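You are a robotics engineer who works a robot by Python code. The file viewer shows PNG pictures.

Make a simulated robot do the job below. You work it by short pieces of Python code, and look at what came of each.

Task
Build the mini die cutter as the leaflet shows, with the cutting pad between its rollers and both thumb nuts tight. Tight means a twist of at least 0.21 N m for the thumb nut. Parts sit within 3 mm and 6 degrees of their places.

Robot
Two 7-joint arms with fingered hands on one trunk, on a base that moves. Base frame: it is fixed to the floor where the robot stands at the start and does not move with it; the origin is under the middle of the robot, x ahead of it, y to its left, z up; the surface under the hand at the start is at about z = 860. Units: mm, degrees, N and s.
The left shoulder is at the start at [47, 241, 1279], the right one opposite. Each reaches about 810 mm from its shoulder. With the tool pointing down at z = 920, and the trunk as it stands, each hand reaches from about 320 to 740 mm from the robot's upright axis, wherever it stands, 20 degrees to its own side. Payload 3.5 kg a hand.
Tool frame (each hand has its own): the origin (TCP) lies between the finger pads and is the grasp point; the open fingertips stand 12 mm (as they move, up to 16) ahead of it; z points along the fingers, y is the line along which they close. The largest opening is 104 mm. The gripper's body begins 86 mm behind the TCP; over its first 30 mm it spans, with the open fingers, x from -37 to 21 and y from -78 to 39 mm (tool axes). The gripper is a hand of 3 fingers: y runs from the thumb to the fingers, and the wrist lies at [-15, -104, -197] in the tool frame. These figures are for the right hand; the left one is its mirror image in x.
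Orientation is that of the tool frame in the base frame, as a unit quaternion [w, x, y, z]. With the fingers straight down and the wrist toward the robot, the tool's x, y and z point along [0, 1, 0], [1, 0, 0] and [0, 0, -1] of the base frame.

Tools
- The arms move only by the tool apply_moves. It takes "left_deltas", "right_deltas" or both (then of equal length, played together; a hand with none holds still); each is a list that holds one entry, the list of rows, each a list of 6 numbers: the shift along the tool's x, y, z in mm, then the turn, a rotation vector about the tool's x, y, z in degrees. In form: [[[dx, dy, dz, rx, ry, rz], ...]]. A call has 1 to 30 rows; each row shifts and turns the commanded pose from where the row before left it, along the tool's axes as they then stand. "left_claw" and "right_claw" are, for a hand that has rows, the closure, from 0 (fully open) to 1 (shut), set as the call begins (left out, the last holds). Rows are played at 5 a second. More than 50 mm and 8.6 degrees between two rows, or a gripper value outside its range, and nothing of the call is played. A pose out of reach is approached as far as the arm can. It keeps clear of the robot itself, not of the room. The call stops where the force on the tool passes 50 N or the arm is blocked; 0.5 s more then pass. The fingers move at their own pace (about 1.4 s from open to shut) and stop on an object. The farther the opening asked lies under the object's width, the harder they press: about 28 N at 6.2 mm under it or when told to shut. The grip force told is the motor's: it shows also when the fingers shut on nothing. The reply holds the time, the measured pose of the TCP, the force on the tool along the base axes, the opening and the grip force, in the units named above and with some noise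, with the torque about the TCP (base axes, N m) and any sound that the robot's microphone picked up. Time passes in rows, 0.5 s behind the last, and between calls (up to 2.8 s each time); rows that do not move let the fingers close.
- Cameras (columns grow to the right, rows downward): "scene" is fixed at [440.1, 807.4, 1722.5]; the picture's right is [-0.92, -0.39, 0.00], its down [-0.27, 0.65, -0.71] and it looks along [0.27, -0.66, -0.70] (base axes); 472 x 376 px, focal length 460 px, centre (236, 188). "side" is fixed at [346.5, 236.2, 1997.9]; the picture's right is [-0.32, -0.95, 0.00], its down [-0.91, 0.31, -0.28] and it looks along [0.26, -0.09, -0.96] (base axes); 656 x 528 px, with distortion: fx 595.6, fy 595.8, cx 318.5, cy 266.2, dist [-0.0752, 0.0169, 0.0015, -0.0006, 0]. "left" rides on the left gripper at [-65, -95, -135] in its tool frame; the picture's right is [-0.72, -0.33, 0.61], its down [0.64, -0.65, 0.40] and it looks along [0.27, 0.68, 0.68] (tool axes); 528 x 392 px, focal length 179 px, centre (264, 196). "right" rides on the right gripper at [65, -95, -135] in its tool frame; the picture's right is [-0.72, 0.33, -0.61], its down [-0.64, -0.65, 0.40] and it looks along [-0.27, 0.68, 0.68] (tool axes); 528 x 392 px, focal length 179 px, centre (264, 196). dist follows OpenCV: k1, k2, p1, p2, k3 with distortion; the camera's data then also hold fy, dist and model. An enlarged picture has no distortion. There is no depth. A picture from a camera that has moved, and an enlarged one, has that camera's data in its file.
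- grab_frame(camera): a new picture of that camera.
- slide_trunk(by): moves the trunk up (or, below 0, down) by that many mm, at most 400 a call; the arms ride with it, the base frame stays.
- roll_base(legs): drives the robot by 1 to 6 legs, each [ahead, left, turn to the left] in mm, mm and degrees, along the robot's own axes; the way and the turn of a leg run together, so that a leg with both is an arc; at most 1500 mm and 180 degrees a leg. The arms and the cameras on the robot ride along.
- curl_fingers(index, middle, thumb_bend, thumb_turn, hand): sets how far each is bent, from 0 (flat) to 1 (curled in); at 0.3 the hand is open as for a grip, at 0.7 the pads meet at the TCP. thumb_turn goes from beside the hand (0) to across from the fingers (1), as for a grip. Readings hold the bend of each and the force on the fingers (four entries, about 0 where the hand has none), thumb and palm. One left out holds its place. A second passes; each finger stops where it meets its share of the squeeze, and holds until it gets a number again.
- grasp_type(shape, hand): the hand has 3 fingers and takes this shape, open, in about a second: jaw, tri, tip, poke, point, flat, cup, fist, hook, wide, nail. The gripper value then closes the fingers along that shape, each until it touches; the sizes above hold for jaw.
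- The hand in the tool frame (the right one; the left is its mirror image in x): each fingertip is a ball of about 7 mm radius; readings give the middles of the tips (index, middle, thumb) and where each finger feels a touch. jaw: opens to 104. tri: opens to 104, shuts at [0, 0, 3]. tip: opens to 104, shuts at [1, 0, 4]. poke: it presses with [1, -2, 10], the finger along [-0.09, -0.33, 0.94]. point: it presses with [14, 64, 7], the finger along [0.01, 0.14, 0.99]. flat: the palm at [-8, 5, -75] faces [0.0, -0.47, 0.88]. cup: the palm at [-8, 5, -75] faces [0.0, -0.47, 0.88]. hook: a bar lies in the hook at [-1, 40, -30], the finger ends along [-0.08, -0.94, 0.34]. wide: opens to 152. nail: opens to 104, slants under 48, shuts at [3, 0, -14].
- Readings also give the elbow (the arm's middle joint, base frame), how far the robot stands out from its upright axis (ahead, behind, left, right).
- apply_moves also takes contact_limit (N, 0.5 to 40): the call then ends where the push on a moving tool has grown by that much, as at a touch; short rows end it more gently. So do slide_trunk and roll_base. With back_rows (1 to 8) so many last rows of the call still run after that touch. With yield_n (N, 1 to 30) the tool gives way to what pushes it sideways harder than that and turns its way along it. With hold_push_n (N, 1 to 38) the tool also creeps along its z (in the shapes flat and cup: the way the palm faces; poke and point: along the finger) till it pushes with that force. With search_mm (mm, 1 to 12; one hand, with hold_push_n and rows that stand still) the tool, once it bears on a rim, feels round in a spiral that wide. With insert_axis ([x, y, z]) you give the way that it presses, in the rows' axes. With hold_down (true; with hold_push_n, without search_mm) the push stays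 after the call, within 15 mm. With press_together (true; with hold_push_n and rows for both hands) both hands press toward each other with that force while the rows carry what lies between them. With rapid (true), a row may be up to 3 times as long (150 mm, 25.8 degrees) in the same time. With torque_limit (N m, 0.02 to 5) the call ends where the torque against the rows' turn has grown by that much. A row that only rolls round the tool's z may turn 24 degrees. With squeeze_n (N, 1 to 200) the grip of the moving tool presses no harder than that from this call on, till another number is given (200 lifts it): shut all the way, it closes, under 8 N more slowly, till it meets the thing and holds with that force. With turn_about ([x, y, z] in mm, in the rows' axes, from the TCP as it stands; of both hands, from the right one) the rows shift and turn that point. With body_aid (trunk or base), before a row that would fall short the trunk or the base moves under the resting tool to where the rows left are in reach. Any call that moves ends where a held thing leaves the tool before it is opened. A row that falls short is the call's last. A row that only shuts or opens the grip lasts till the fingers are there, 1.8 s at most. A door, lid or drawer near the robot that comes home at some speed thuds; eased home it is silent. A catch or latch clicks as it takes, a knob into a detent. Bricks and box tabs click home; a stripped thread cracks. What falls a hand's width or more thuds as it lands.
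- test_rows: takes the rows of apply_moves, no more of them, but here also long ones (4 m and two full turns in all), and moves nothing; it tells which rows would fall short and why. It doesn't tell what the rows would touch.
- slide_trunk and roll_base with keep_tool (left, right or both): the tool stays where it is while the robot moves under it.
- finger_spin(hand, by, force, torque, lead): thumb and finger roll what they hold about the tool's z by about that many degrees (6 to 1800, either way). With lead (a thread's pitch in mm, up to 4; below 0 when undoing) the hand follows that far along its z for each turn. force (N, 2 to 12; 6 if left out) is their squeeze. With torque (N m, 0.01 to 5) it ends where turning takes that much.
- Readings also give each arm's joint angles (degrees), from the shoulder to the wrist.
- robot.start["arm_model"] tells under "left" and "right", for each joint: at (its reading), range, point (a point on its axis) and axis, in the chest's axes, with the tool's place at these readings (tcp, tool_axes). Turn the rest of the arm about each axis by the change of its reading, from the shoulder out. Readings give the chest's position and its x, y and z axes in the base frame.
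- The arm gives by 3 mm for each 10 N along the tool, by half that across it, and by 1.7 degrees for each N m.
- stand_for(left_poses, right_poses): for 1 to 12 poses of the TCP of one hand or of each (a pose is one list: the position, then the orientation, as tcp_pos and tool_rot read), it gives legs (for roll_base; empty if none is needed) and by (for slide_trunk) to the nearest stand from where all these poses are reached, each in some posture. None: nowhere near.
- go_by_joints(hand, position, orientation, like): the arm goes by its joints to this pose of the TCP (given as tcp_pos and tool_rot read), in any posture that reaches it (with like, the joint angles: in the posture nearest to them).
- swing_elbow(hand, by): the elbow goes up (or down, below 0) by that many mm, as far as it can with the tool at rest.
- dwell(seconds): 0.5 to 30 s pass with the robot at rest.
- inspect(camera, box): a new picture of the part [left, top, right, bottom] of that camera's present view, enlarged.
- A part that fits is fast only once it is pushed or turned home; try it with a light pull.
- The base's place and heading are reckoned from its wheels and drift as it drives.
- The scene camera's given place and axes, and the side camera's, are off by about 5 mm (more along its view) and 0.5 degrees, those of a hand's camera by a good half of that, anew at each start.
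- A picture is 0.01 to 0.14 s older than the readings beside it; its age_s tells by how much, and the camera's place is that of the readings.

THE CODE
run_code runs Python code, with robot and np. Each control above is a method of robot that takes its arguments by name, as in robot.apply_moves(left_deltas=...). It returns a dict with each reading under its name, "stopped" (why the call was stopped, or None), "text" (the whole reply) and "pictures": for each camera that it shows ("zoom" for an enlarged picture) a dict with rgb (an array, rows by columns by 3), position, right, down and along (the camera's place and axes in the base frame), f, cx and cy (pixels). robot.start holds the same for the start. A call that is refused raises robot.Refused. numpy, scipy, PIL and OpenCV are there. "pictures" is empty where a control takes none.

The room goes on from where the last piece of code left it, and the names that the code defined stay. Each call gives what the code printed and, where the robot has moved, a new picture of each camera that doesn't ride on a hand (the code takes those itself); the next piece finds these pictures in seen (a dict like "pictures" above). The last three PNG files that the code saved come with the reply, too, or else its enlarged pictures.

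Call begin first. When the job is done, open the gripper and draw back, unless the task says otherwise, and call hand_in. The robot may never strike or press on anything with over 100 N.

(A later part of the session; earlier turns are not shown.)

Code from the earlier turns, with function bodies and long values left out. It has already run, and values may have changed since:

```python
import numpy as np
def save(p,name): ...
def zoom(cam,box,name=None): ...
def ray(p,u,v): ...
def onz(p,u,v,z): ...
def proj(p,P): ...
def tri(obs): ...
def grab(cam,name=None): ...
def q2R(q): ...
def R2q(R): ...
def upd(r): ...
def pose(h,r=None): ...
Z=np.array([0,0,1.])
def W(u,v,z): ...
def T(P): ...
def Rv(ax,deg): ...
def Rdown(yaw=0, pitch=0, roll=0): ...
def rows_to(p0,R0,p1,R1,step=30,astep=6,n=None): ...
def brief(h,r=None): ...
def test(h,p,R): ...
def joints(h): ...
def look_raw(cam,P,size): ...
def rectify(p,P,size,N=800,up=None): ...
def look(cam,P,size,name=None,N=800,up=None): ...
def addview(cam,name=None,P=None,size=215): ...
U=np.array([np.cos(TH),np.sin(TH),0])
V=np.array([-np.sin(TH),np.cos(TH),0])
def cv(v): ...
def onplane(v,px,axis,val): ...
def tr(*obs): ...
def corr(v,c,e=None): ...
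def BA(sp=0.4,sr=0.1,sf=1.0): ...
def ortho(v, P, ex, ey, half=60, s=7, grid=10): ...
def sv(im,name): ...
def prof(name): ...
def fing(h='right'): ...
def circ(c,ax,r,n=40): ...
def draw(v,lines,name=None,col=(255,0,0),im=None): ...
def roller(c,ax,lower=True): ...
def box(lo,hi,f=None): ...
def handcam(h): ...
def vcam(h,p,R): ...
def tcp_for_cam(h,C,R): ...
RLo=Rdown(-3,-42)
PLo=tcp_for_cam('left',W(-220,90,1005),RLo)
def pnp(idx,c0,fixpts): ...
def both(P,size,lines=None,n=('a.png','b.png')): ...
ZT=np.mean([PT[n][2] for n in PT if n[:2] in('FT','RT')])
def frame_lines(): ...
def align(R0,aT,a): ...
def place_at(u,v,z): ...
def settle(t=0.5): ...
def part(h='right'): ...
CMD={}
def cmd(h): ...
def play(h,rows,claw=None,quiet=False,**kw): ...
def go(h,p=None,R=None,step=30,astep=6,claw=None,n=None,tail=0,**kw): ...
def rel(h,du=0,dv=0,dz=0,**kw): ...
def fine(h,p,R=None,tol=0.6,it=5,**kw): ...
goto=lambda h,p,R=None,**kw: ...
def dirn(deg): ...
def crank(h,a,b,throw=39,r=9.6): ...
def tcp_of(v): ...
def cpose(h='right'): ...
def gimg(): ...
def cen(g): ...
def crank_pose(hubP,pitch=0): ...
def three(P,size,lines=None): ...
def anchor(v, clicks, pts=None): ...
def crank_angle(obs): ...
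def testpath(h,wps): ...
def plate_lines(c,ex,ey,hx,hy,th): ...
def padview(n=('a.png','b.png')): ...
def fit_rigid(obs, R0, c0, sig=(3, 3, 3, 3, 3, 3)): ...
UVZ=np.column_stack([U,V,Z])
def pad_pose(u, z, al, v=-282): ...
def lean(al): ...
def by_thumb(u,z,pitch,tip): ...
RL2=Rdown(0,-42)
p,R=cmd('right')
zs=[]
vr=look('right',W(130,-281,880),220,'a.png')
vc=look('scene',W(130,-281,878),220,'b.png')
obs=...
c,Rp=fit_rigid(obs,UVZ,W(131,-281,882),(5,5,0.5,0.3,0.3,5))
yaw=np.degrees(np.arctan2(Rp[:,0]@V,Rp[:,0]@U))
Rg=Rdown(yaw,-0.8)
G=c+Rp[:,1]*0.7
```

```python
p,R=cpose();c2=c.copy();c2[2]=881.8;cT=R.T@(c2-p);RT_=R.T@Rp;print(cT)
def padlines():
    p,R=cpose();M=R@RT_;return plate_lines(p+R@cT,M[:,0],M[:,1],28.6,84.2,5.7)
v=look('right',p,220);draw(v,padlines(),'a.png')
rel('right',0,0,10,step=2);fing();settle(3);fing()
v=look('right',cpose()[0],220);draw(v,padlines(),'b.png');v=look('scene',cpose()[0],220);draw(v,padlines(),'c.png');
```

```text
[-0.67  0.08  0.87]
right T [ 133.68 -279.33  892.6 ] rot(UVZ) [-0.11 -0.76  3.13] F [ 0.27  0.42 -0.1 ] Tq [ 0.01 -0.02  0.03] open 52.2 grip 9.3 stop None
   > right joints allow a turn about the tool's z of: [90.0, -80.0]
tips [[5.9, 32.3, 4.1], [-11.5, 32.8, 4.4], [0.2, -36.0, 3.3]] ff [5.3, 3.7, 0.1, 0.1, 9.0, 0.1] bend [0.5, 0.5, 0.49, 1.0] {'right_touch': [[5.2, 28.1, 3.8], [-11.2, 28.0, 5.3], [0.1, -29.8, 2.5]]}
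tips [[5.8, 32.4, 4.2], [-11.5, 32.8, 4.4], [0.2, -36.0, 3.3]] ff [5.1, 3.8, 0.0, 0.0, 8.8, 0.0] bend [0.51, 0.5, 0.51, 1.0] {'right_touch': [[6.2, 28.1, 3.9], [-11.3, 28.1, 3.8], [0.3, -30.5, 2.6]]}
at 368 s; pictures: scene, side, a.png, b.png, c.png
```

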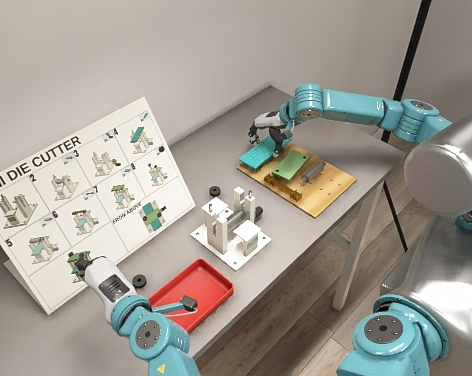

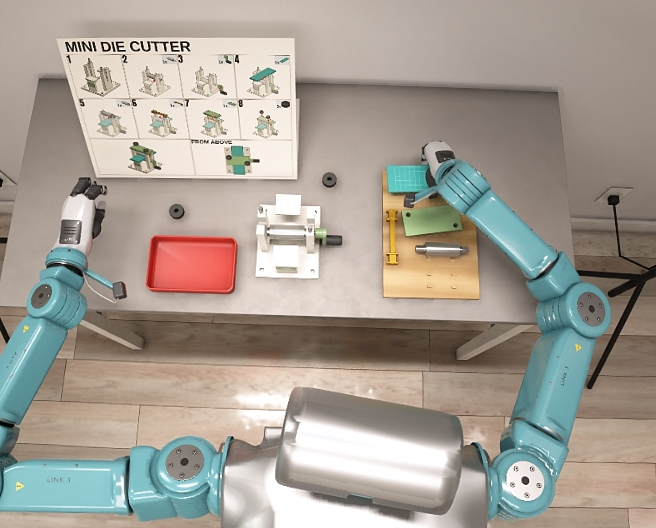

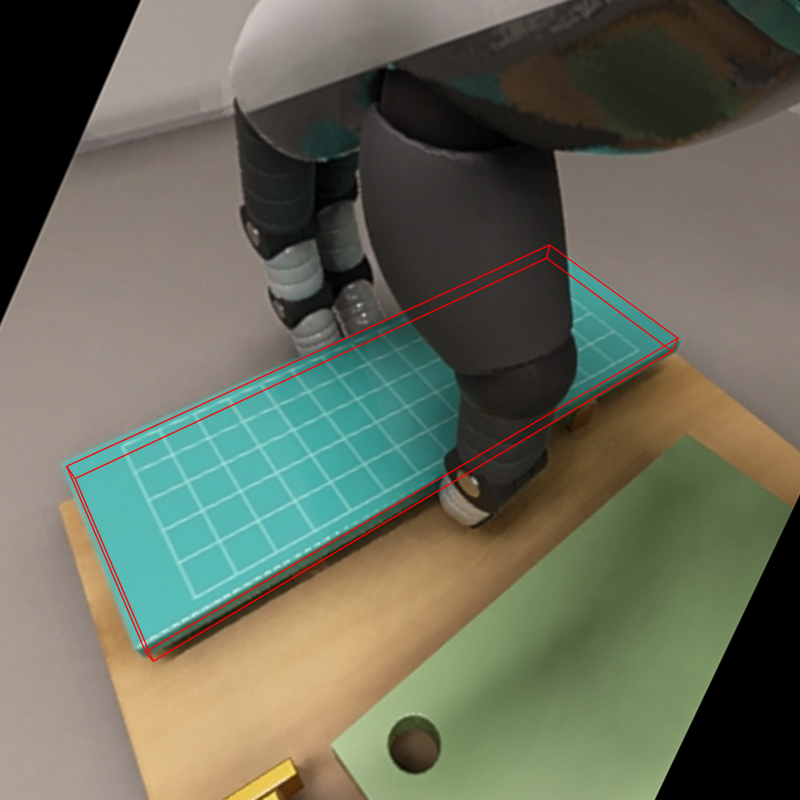

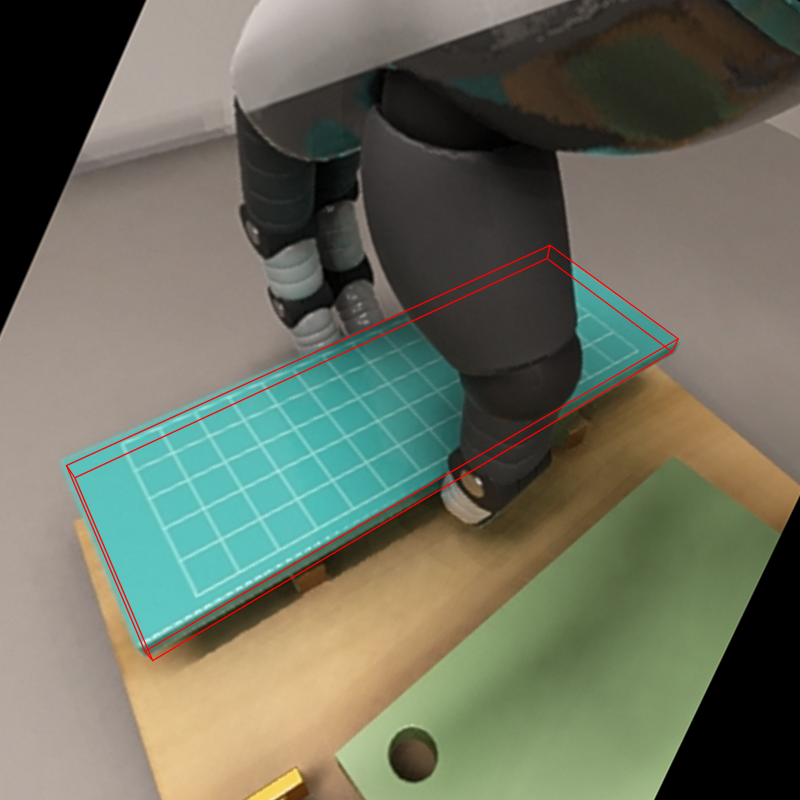

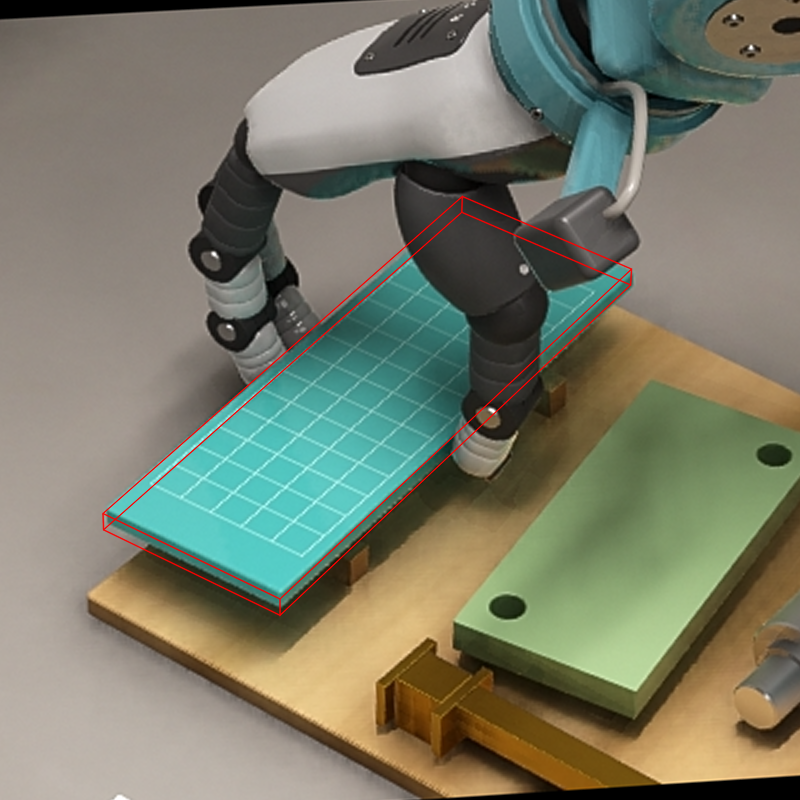

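```python
Rw90=Rv(Z,90)@UVZ
def pad_at(u,v,z,yaw=90):
    R=Rv(Z,yaw)@UVZ@RT_.T;return W(u,v,z)-R@cT,R
go('right',*pad_at(130,-281,930,0),step=10,quiet=True)
go('right',*pad_at(30,-240,960,35),step=12,astep=4);fing()
go('right',*pad_at(-30,-170,1018,75),step=12,astep=4);fing()
go('right',*pad_at(-49,0,1018,90),step=12,astep=4,tail=1);fing();settle();joints('right')
L=padlines()+frame_lines()
vl,vr,vs=three(W(-30,0,985),240,L)
```

```text
right T [  31.89 -239.17  960.5 ] rot(UVZ) [-0.01 -0.42 34.76] F [-0.21 -0.29 -0.4 ] Tq [-0.03 -0.01 -0.01] open 52.0 grip 9.2 stop None
   > right joints allow a turn about the tool's z of: [160.0, -110.0]
tips [[6.3, 31.9, 3.6], [-11.5, 32.8, 4.4], [0.3, -35.8, 3.7]] ff [4.9, 3.8, 0.2, 0.1, 8.6, 0.0] bend [0.51, 0.5, 0.5, 1.0] {'right_touch': [[6.3, 28.3, 4.1], [-10.4, 28.0, 3.8], [-0.4, -29.8, 2.8]]}
right T [ -30.4  -170.72 1018.1 ] rot(UVZ) [ 0.33 -0.82 74.84] F [ 0.16  0.7  -1.4 ] Tq [-0.03  0.01 -0.02] open 52.0 grip 8.9 stop None
   > right joints allow a turn about the tool's z of: [200.0, -80.0]
tips [[6.3, 31.9, 3.6], [-11.5, 32.8, 4.4], [0.3, -35.8, 3.7]] ff [4.9, 3.7, 0.0, 0.1, 8.7, 0.1] bend [0.51, 0.5, 0.5, 1.0] {'right_touch': [[6.8, 27.8, 3.9], [-11.6, 27.4, 3.4], [-0.2, -30.4, 3.7]]}
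right T [ -50.15   -1.39 1018.6 ] rot(UVZ) [ 0.28 -0.5  89.86] F [ 0.22 -1.41 -0.9 ] Tq [ 0.02 -0.02 -0.02] open 52.0 grip 9.3 stop None
   > right joints allow a turn about the tool's z of: [130.0, -40.0]
tips [[6.3, 31.9, 3.6], [-11.5, 32.8, 4.4], [0.3, -35.8, 3.7]] ff [4.9, 3.7, 0.1, 0.0, 8.6, 0.1] bend [0.51, 0.5, 0.5, 1.0] {'right_touch': [[5.9, 27.7, 3.9], [-11.0, 26.4, 3.5], [-1.1, -29.1, 3.4]]}
right [105.3, 0.3, -62.7, 74.3, 93.3, -80.3, -15.6] elbow [-134.87 -339.75 1094.9 ]
at 378 s; pictures: scene, side, a.png, b.png, c.png
```

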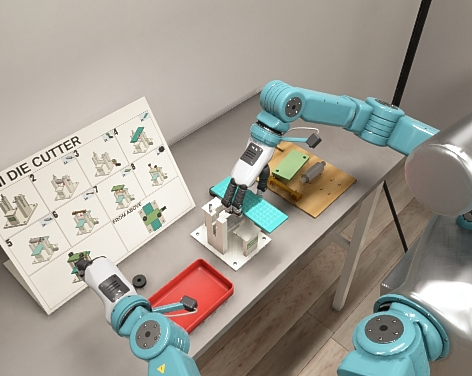

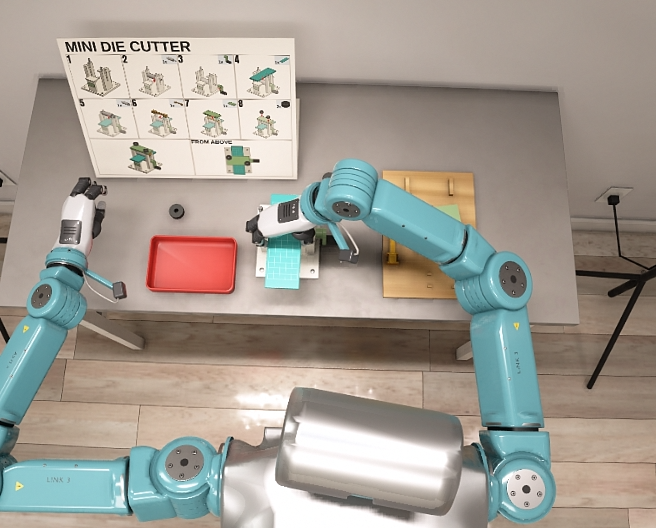

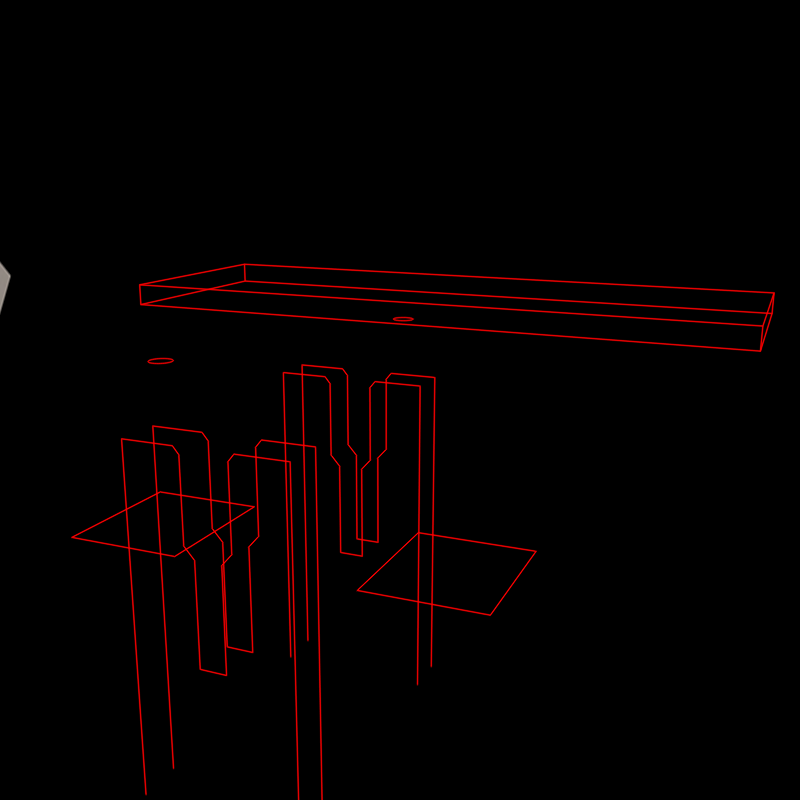

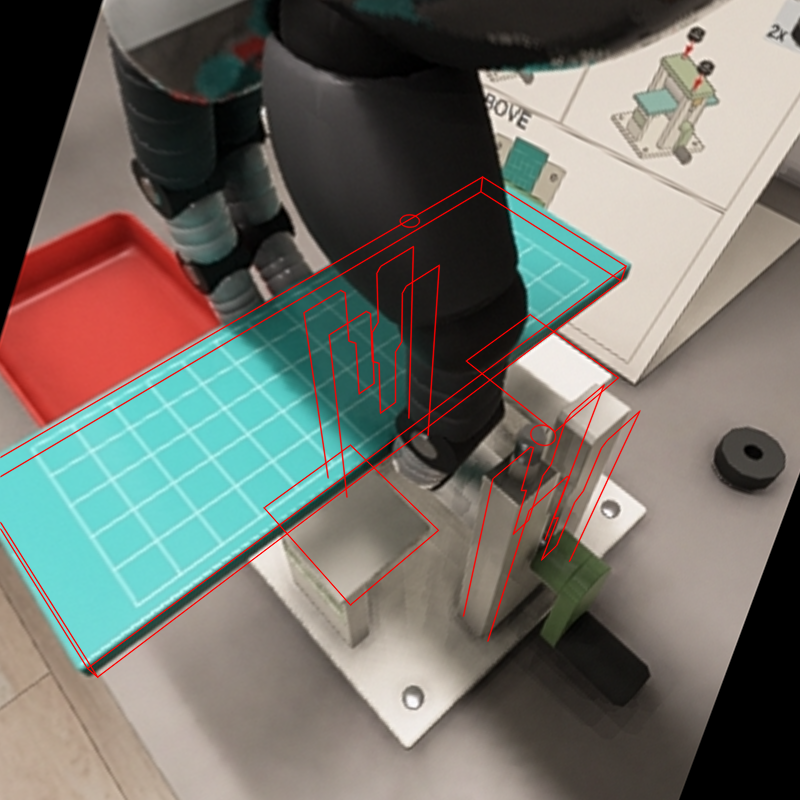

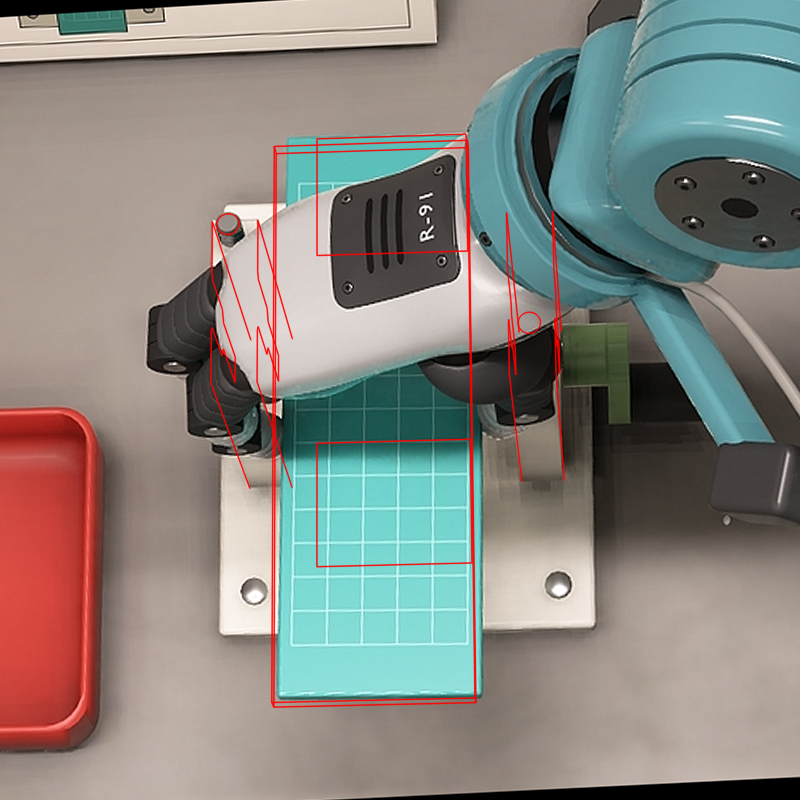

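```python
go('right',*pad_at(-52,2.3,1005,90.5),step=5,contact_limit=3,quiet=True)
go('right',*pad_at(-52,2.3,950,90.5),step=5,contact_limit=2.5,tail=1);fing();settle()
vs=look('side',W(-30,0,950),240);draw(vs,plate_lines(W(-49.5,0,950),V,-U,28.6,84.2,5.7)+frame_lines(),'a.png')
vr=look('right',W(-30,0,950),200,'b.png');look('scene',W(-30,0,950),200,'c.png');
```

```text
right T [-53.52   3.21 950.4 ] rot(UVZ) [ 0.31 -0.68 90.33] F [-0.01 -0.54 -0.6 ] Tq [-0.01 -0.    0.01] open 52.8 grip 8.9 stop None
   > right joints allow a turn about the tool's z of: [130.0, -50.0]
tips [[6.3, 31.9, 3.6], [-10.9, 32.1, 2.7], [0.3, -35.8, 3.7]] ff [4.3, 4.3, 0.1, 0.1, 8.5, 0.0] bend [0.51, 0.51, 0.5, 1.0] {'right_touch': [[6.4, 27.7, 4.5], [-11.0, 27.1, 2.9], [0.4, -31.0, 3.4]]}
at 383 s; pictures: scene, side, a.png, b.png, c.png
```

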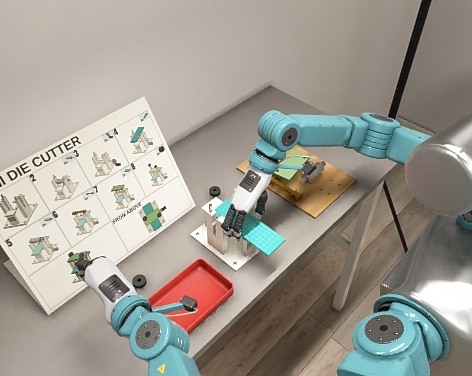

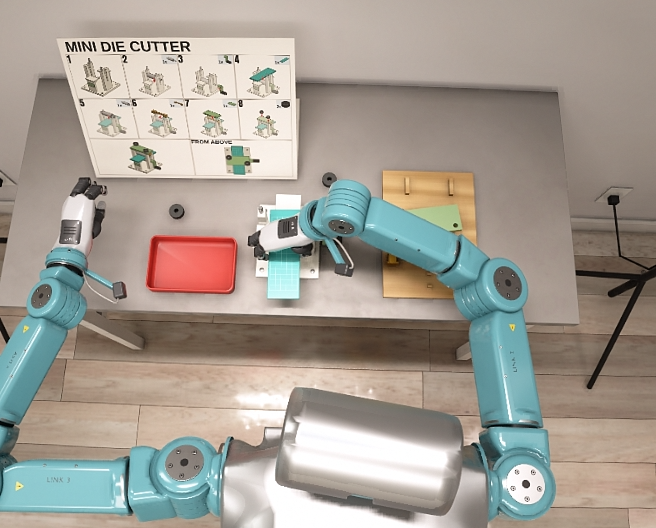

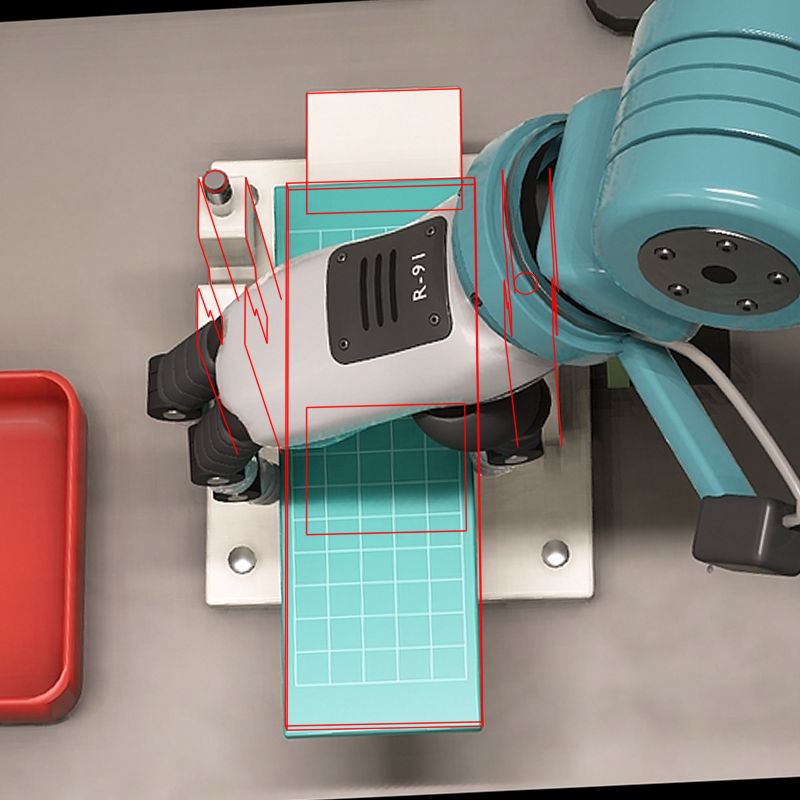

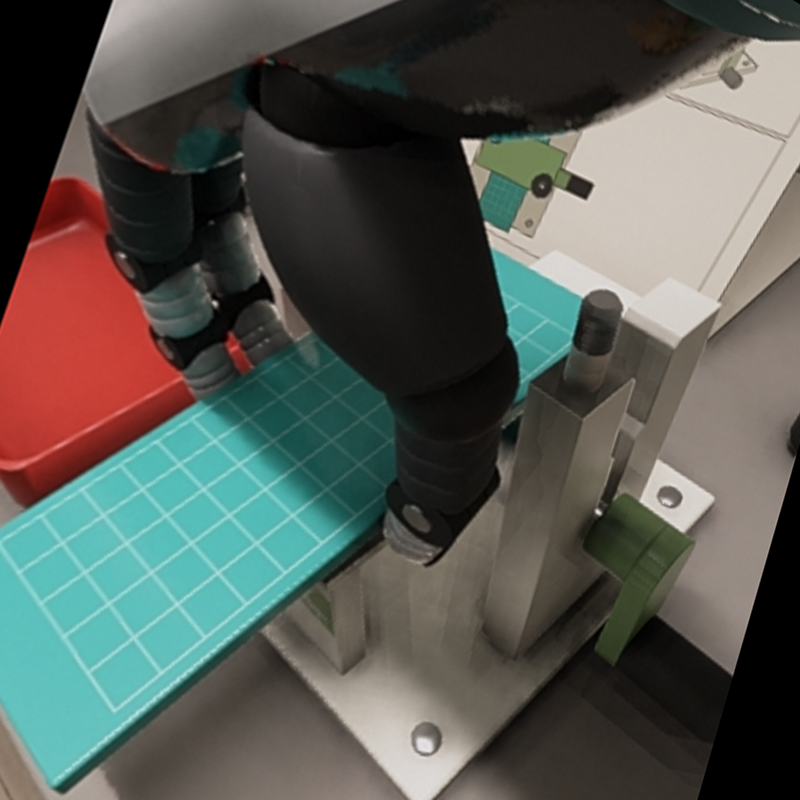

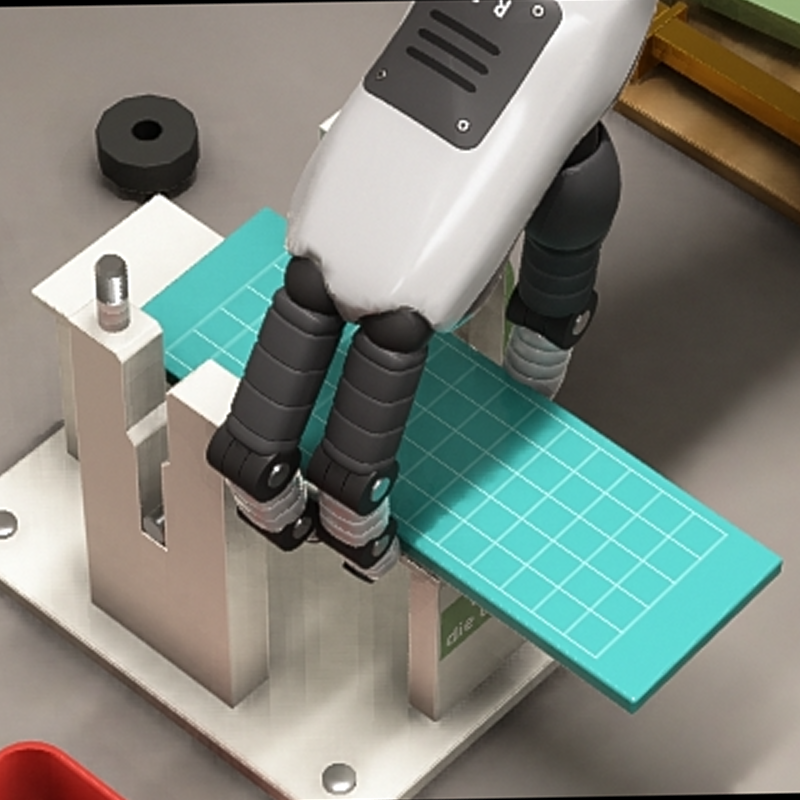

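```python
go('right',*pad_at(-50,0.5,946,89.7),step=2,contact_limit=2.5,quiet=True)
go('right',*pad_at(-50,0.5,934,89.7),step=1,contact_limit=1.8);fing();settle()
vs=look('side',W(-30,0,940),240);draw(vs,plate_lines(W(-49.5,0,ZT+5.7),V,-U,28.6,84.2,5.7)+frame_lines(),'a.png')
look('scene',W(-30,0,940),200,'c.png');
```

```text
right T [-51.98   1.45 939.4 ] rot(UVZ) [ 0.48 -0.64 89.27] F [-0.1   0.82  0.3 ] Tq [ 0.01  0.   -0.02] open 52.3 grip 8.6 stop stopped in row 12 (right hand): the force on the tool changed by as much as was asked; the commanded pose now lies on the row's line, as far along as the tool got
   > right joints allow a turn about the tool's z of: [130.0, -50.0]
   > stopped in row 12 (right hand): the force on the tool changed by as much as was asked; the commanded pose now lies on the row's line, as far along as the tool got
tips [[6.1, 31.9, 3.6], [-10.3, 33.8, 2.6], [0.4, -36.4, 3.4]] ff [5.3, 3.7, 0.0, 0.0, 8.6, 0.1] bend [0.51, 0.51, 0.5, 1.0] {'right_touch': [[6.1, 28.0, 3.1], [-10.8, 27.2, 2.3], [-0.1, -29.8, 3.3]]}
at 388 s; pictures: scene, side, a.png, c.png
```

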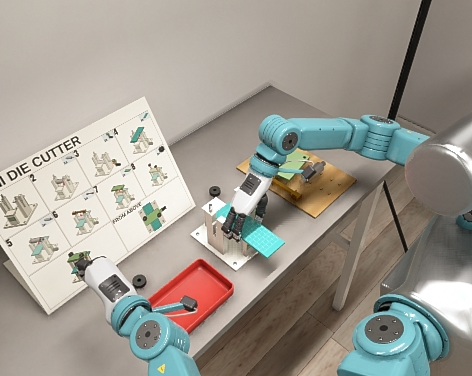

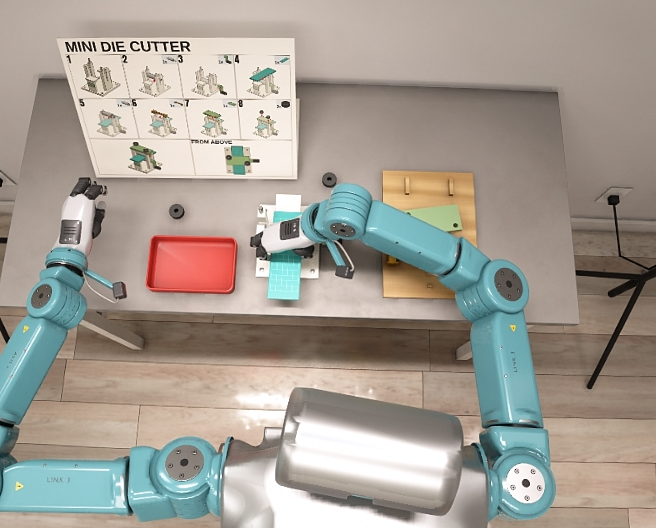

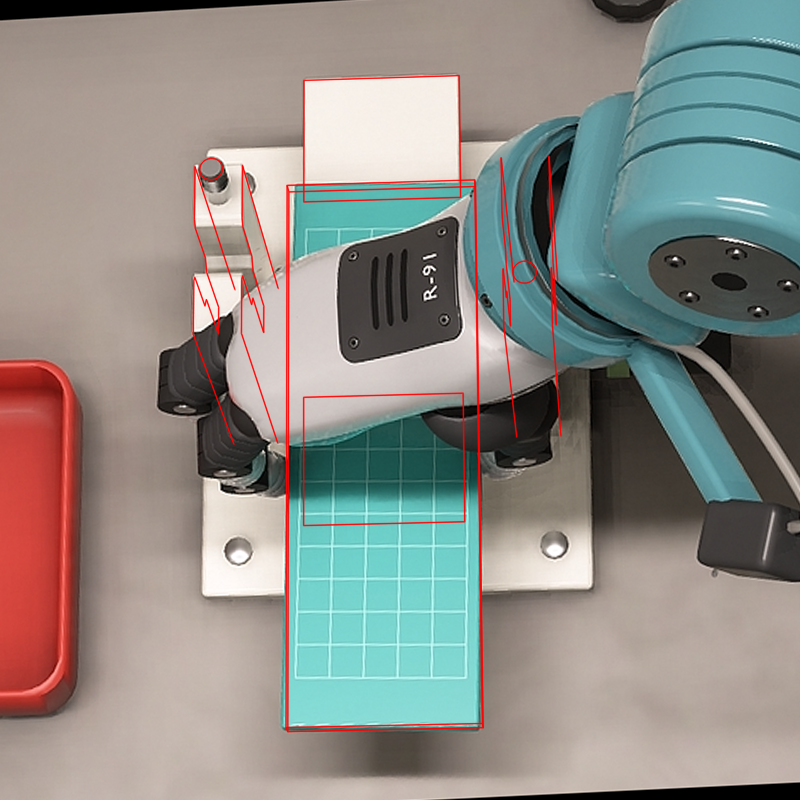

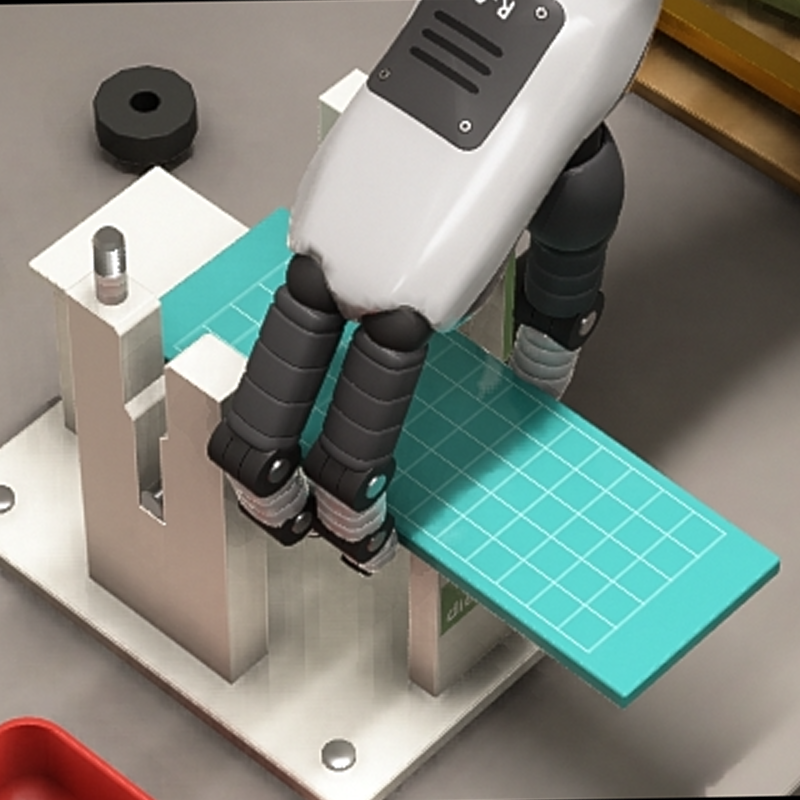

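```python
rel('right',0,0,-0.7,quiet=True)
play('right',[[0]*6]*4,claw=0.32,squeeze_n=200,quiet=True);fing()
p0,R0=cmd('right');print(T(p0))
go('right',p0-U*52+V*0.8,R0,step=8,contact_limit=3,tail=1)
play('right',[[0]*6]*6,claw=1.0,squeeze_n=4);fing();settle()
vs=look('side',W(-30,0,940),240);draw(vs,plate_lines(W(-49.5,0,ZT+5.7),V,-U,28.6,84.2,5.7)+frame_lines(),'a.png')
rel('right',30,0,0,step=3,contact_limit=4,tail=1);fing();settle()
vs=look('side',W(-10,0,940),240);draw(vs,plate_lines(W(-19.5,0,ZT+5.7),V,-U,28.6,84.2,5.7)+frame_lines(),'b.png')
look('right',W(-10,-20,930),200,'c.png');
```

```text
tips [[5.2, 41.8, 3.9], [-11.4, 41.9, 4.0], [0.9, -43.8, 2.9]] ff [0.0, 0.0, 0.0, 0.0, 0.0, 0.0] bend [0.43, 0.43, 0.43, 0.99] {}
[-51.92   1.29 938.4 ]
right T [-102.14    0.45  937.8 ] rot(UVZ) [ 0.48 -0.64 89.27] F [-1.43  0.1   0.  ] Tq [ 0.01 -0.03  0.02] open 70.0 grip 0.1 stop None
   > right joints allow a turn about the tool's z of: [130.0, -80.0]
right T [-102.18    0.54  938.  ] rot(UVZ) [ 0.48 -0.64 89.27] F [-0.32  0.84  0.1 ] Tq [ 0.01 -0.02 -0.03] open 54.4 grip 3.4 stop None
   > right joints allow a turn about the tool's z of: [130.0, -80.0]
tips [[6.5, 33.6, 3.3], [-10.9, 33.7, 4.1], [0.3, -36.4, 2.9]] ff [2.3, 1.4, 0.0, 0.0, 3.7, 0.0] bend [0.49, 0.49, 0.48, 1.0] {'right_touch': [[5.9, 28.0, 4.3], [-10.7, 27.9, 4.1], [0.5, -30.5, 3.5]]}
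right T [-73.21   2.63 937.6 ] rot(UVZ) [ 0.48 -0.64 89.27] F [-0.16  0.15 -0.6 ] Tq [ 0.04 -0.01 -0.05] open 53.3 grip 4.4 stop None
   > right joints allow a turn about the tool's z of: [130.0, -60.0]
tips [[6.5, 33.6, 3.3], [-11.9, 33.9, 3.7], [1.5, -36.2, 2.6]] ff [2.5, 1.4, 0.0, 0.0, 4.1, 0.1] bend [0.49, 0.49, 0.5, 1.0] {'right_touch': [[5.3, 28.2, 4.1], [-11.3, 28.2, 4.4], [-0.1, -29.8, 3.0]]}
at 398 s; pictures: scene, side, a.png, b.png, c.png
```

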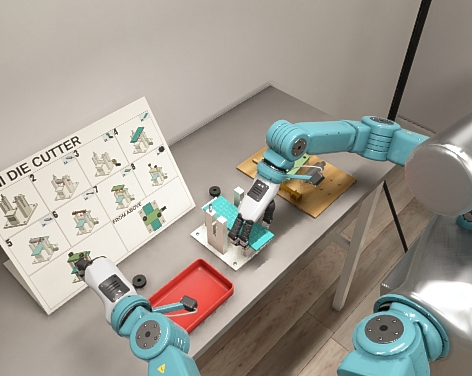

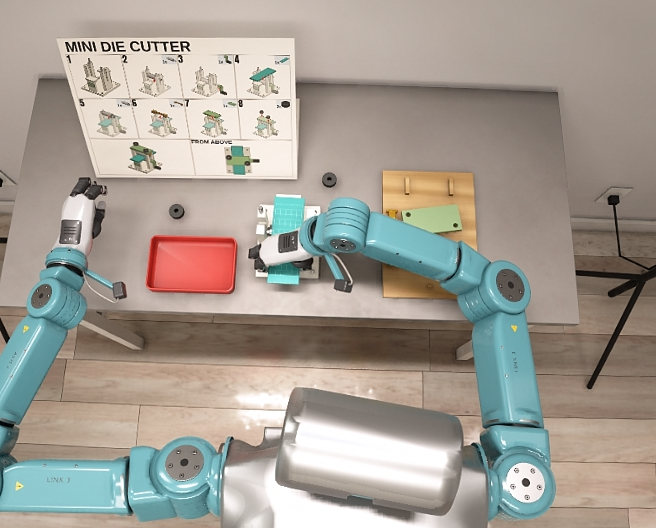

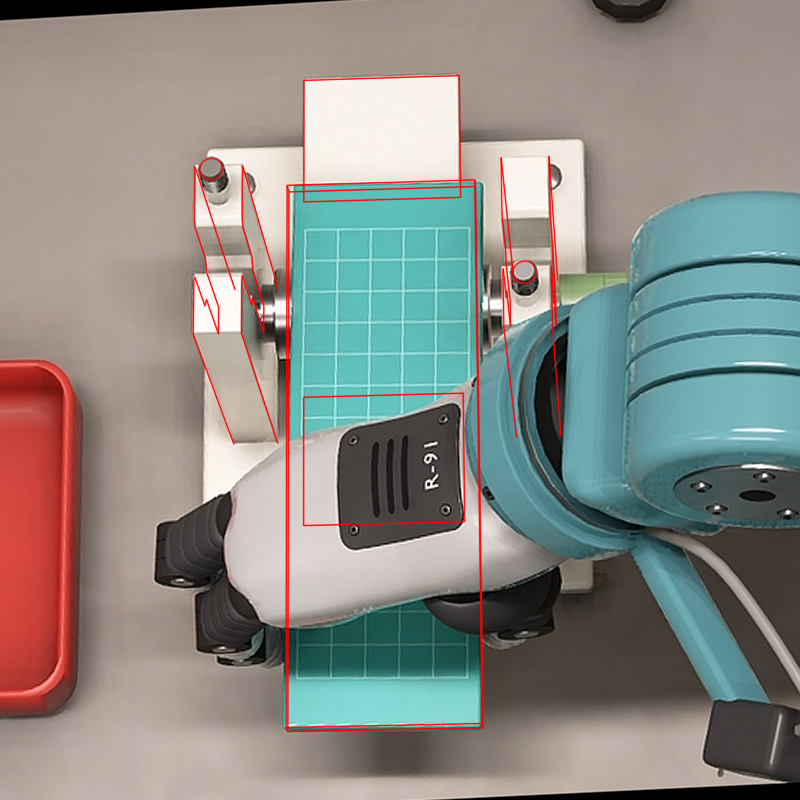

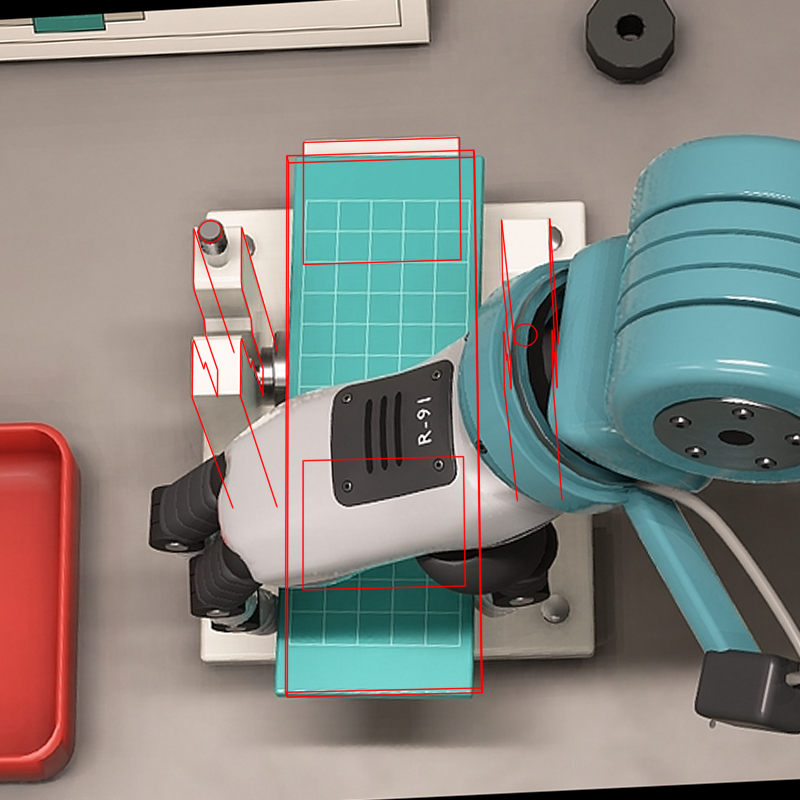

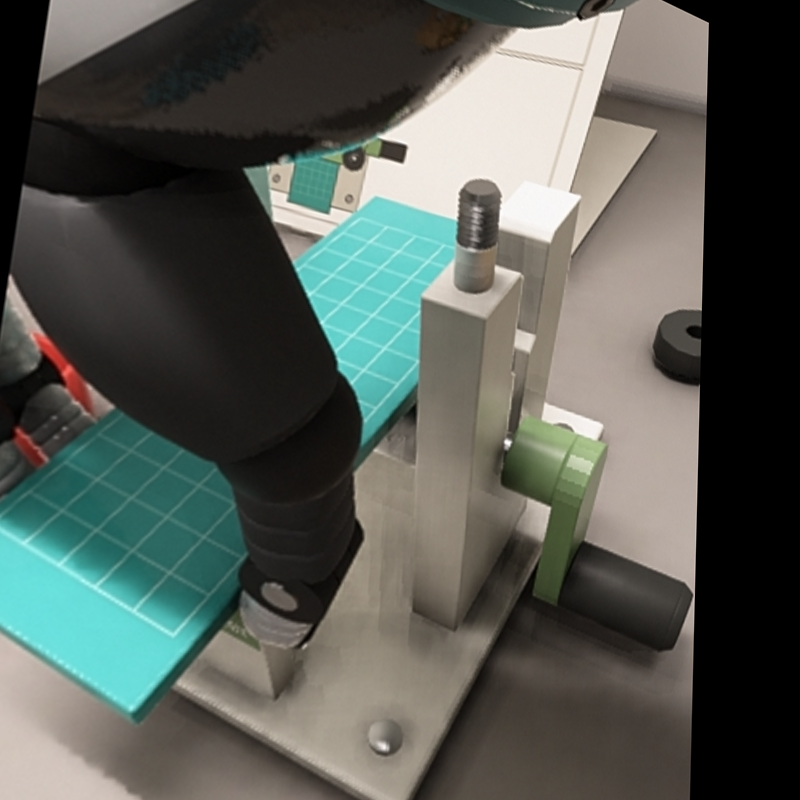

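```python
p0,R0=cmd('right');cpad=W(-20,0.3,0);Rz=Rv(Z,2.2)
pn=Rz@(p0-cpad)+cpad+U*20-V*0.3
go('right',pn,Rz@R0,step=2.5,contact_limit=4,tail=1);fing();settle()
vs=look('side',W(0,0,940),220);draw(vs,plate_lines(W(0,0,ZT+5.7),V,-U,28.6,84.2,5.7),'a.png');
```

```text
right T [-55.45  -1.81 938.1 ] rot(UVZ) [ 0.38 -0.57 91.38] F [-1.24  0.17 -0.4 ] Tq [-0.03  0.01 -0.01] open 54.0 grip 4.2 stop None
   > right joints allow a turn about the tool's z of: [130.0, -50.0]
tips [[5.7, 32.8, 4.5], [-11.2, 33.8, 3.5], [-0.2, -36.1, 3.2]] ff [2.3, 1.5, 0.0, 0.0, 3.9, 0.0] bend [0.5, 0.5, 0.49, 1.0] {'right_touch': [[5.7, 27.4, 3.2], [-10.6, 28.3, 3.0], [0.2, -30.1, 3.2]]}
at 401 s; pictures: scene, side, a.png
```

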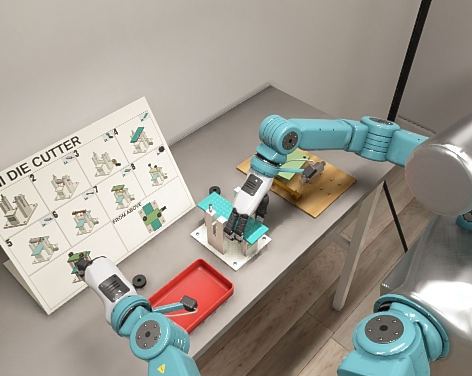

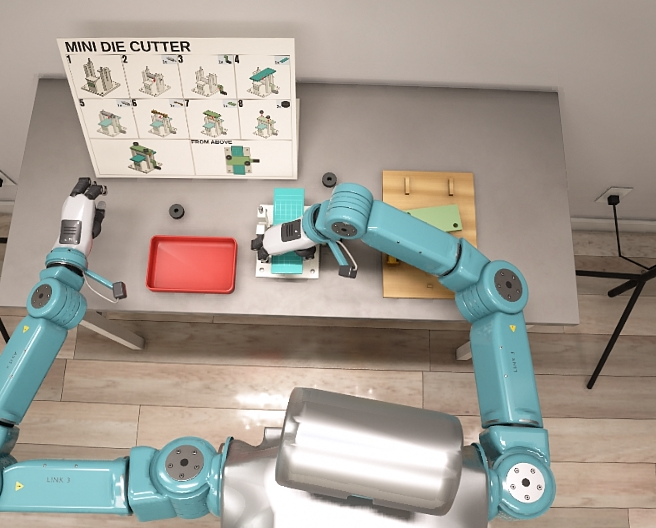

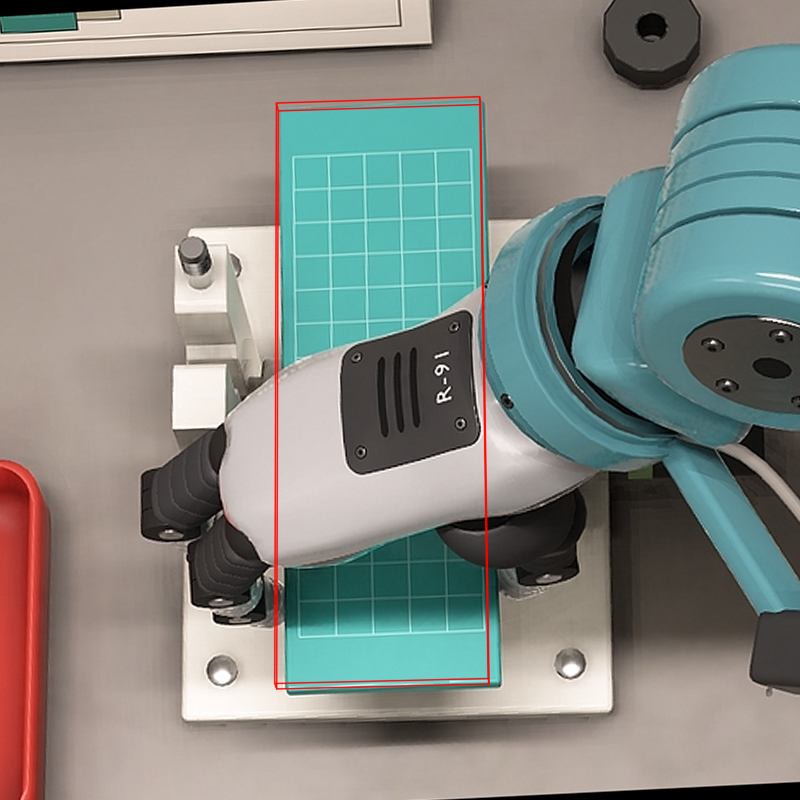

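```python
p0,R0=cmd('right')
go('right',p0+U*1.3+V*2.3,Rv(Z,-0.6)@R0,step=1,contact_limit=4,tail=1);settle()
vs=look('side',W(0,0,940),220);draw(vs,plate_lines(W(0,0,ZT+5.7),V,-U,28.6,84.2,5.7),'a.png');
```

```text
right T [-52.63   0.34 937.8 ] rot(UVZ) [ 0.38 -0.57 90.91] F [-0.33  0.3  -0.6 ] Tq [-0.01 -0.   -0.01] open 54.0 grip 3.4 stop None
   > right joints allow a turn about the tool's z of: [130.0, -50.0]
at 402 s; pictures: scene, side, a.png
```

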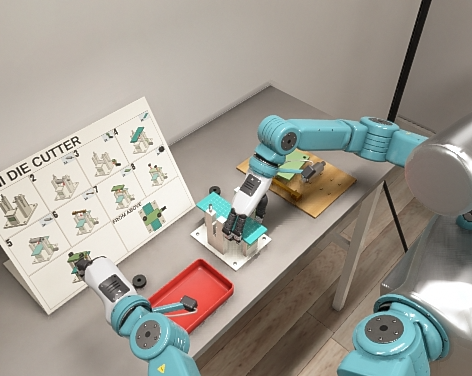

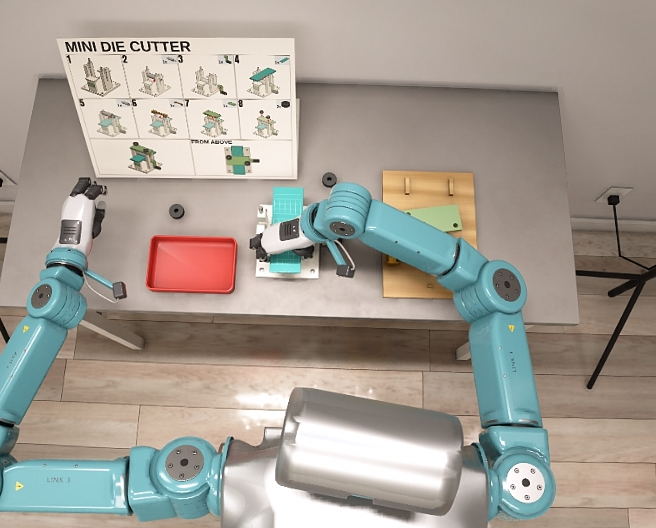

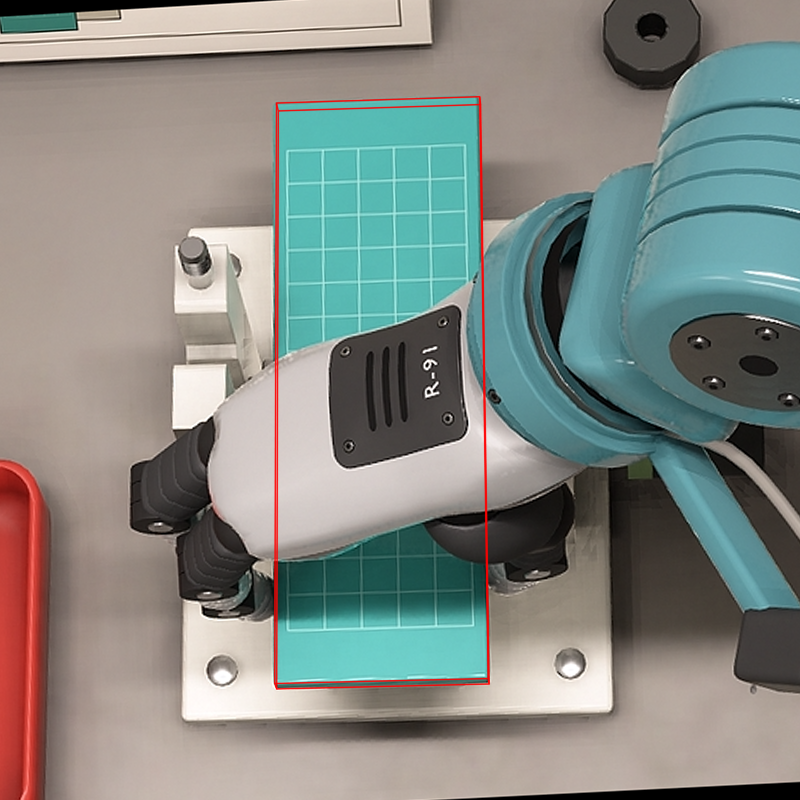

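```python
play('right',[[0]*6]*4,claw=0.32,squeeze_n=200,quiet=True)
rel('right',-6,0,20,step=5,contact_limit=4,quiet=True);rel('right',-10,0,70,step=12,contact_limit=5)
goto('right',W(-40,-200,1030),Rdown(45));goto('right',W(-14,-302,990),Rdown(0),claw=0.64)
r=upd(robot.slide_trunk(by=200,keep_tool='both'));CMD.clear();brief('right');brief('left');print(r['chest position'])
go('left',W(-50,200,1020),RL2);go('left',PLo,RLo,step=15,contact_limit=6);settle()
PADL=plate_lines(W(0,0,ZT+5.7),V,-U,28.6,84.2,5.7)
vs=look('side',W(0,0,940),220);draw(vs,PADL+frame_lines(),'a.png')
vl=look('left',W(0,0,940),220);draw(vl,PADL+frame_lines(),'b.png');
RU=W(-14.1,-302.5,880);v=look('right',RU,150);draw(v,roller(RU,V,False),'c.png');
```

```text
right T [ -69.45    2.04 1027.2 ] rot(UVZ) [ 0.38 -0.57 90.91] F [ 0.18  0.93 -0.6 ] Tq [ 0.02 -0.03  0.02] open 71.5 grip 0.1 stop None
   > right joints allow a turn about the tool's z of: [130.0, -50.0]
right T [ -39.1  -201.68 1029.6 ] rot(UVZ) [ 0.23  0.13 45.29] F [ 0.55 -0.32  0.7 ] Tq [-0.02  0.03  0.02] open 71.5 grip 0.0 stop None
   > right joints allow a turn about the tool's z of: [170.0, -120.0]
right T [ -12.71 -301.65  990.8 ] rot(UVZ) [ 0.01  0.41 -0.08] F [-0.54  0.01  0.6 ] Tq [ 0.01 -0.03 -0.02] open 35.0 grip 0.1 stop None
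   > right joints allow a turn about the tool's z of: [140.0, -200.0]
right T [ -11.48 -300.96  988.3 ] rot(UVZ) [-0.09  0.48  0.17] F [-0.43  1.12  0.6 ] Tq [-0.03 -0.01 -0.02] open 35.0 grip 0.1 stop None
left T [  20.31  329.48 1018.8 ] rot(UVZ) [ -0.16 -41.99   0.26] F [-0.23  0.88 -0.1 ] Tq [-0.03  0.01  0.  ] open 8.5 grip 0.0 stop None
[186.1, 238.5, 1279.8]
left T [ -50.48  199.16 1022.3 ] rot(UVZ) [ -0.09 -41.87   0.19] F [ 0.42 -0.8   0.6 ] Tq [-0.04  0.03  0.  ] open 8.5 grip 0.0 stop None
   > left joints allow a turn about the tool's z of: [300.0, -110.0]
left T [-58.67 145.05 964.9 ] rot(UVZ) [ -1.16 -42.02  -2.7 ] F [ 0.28  0.11 -0.4 ] Tq [ 0.02 -0.    0.01] open 8.5 grip 0.2 stop None
   > left joints allow a turn about the tool's z of: [300.0, -110.0]
at 422 s; pictures: scene, side, a.png, b.png, c.png
```

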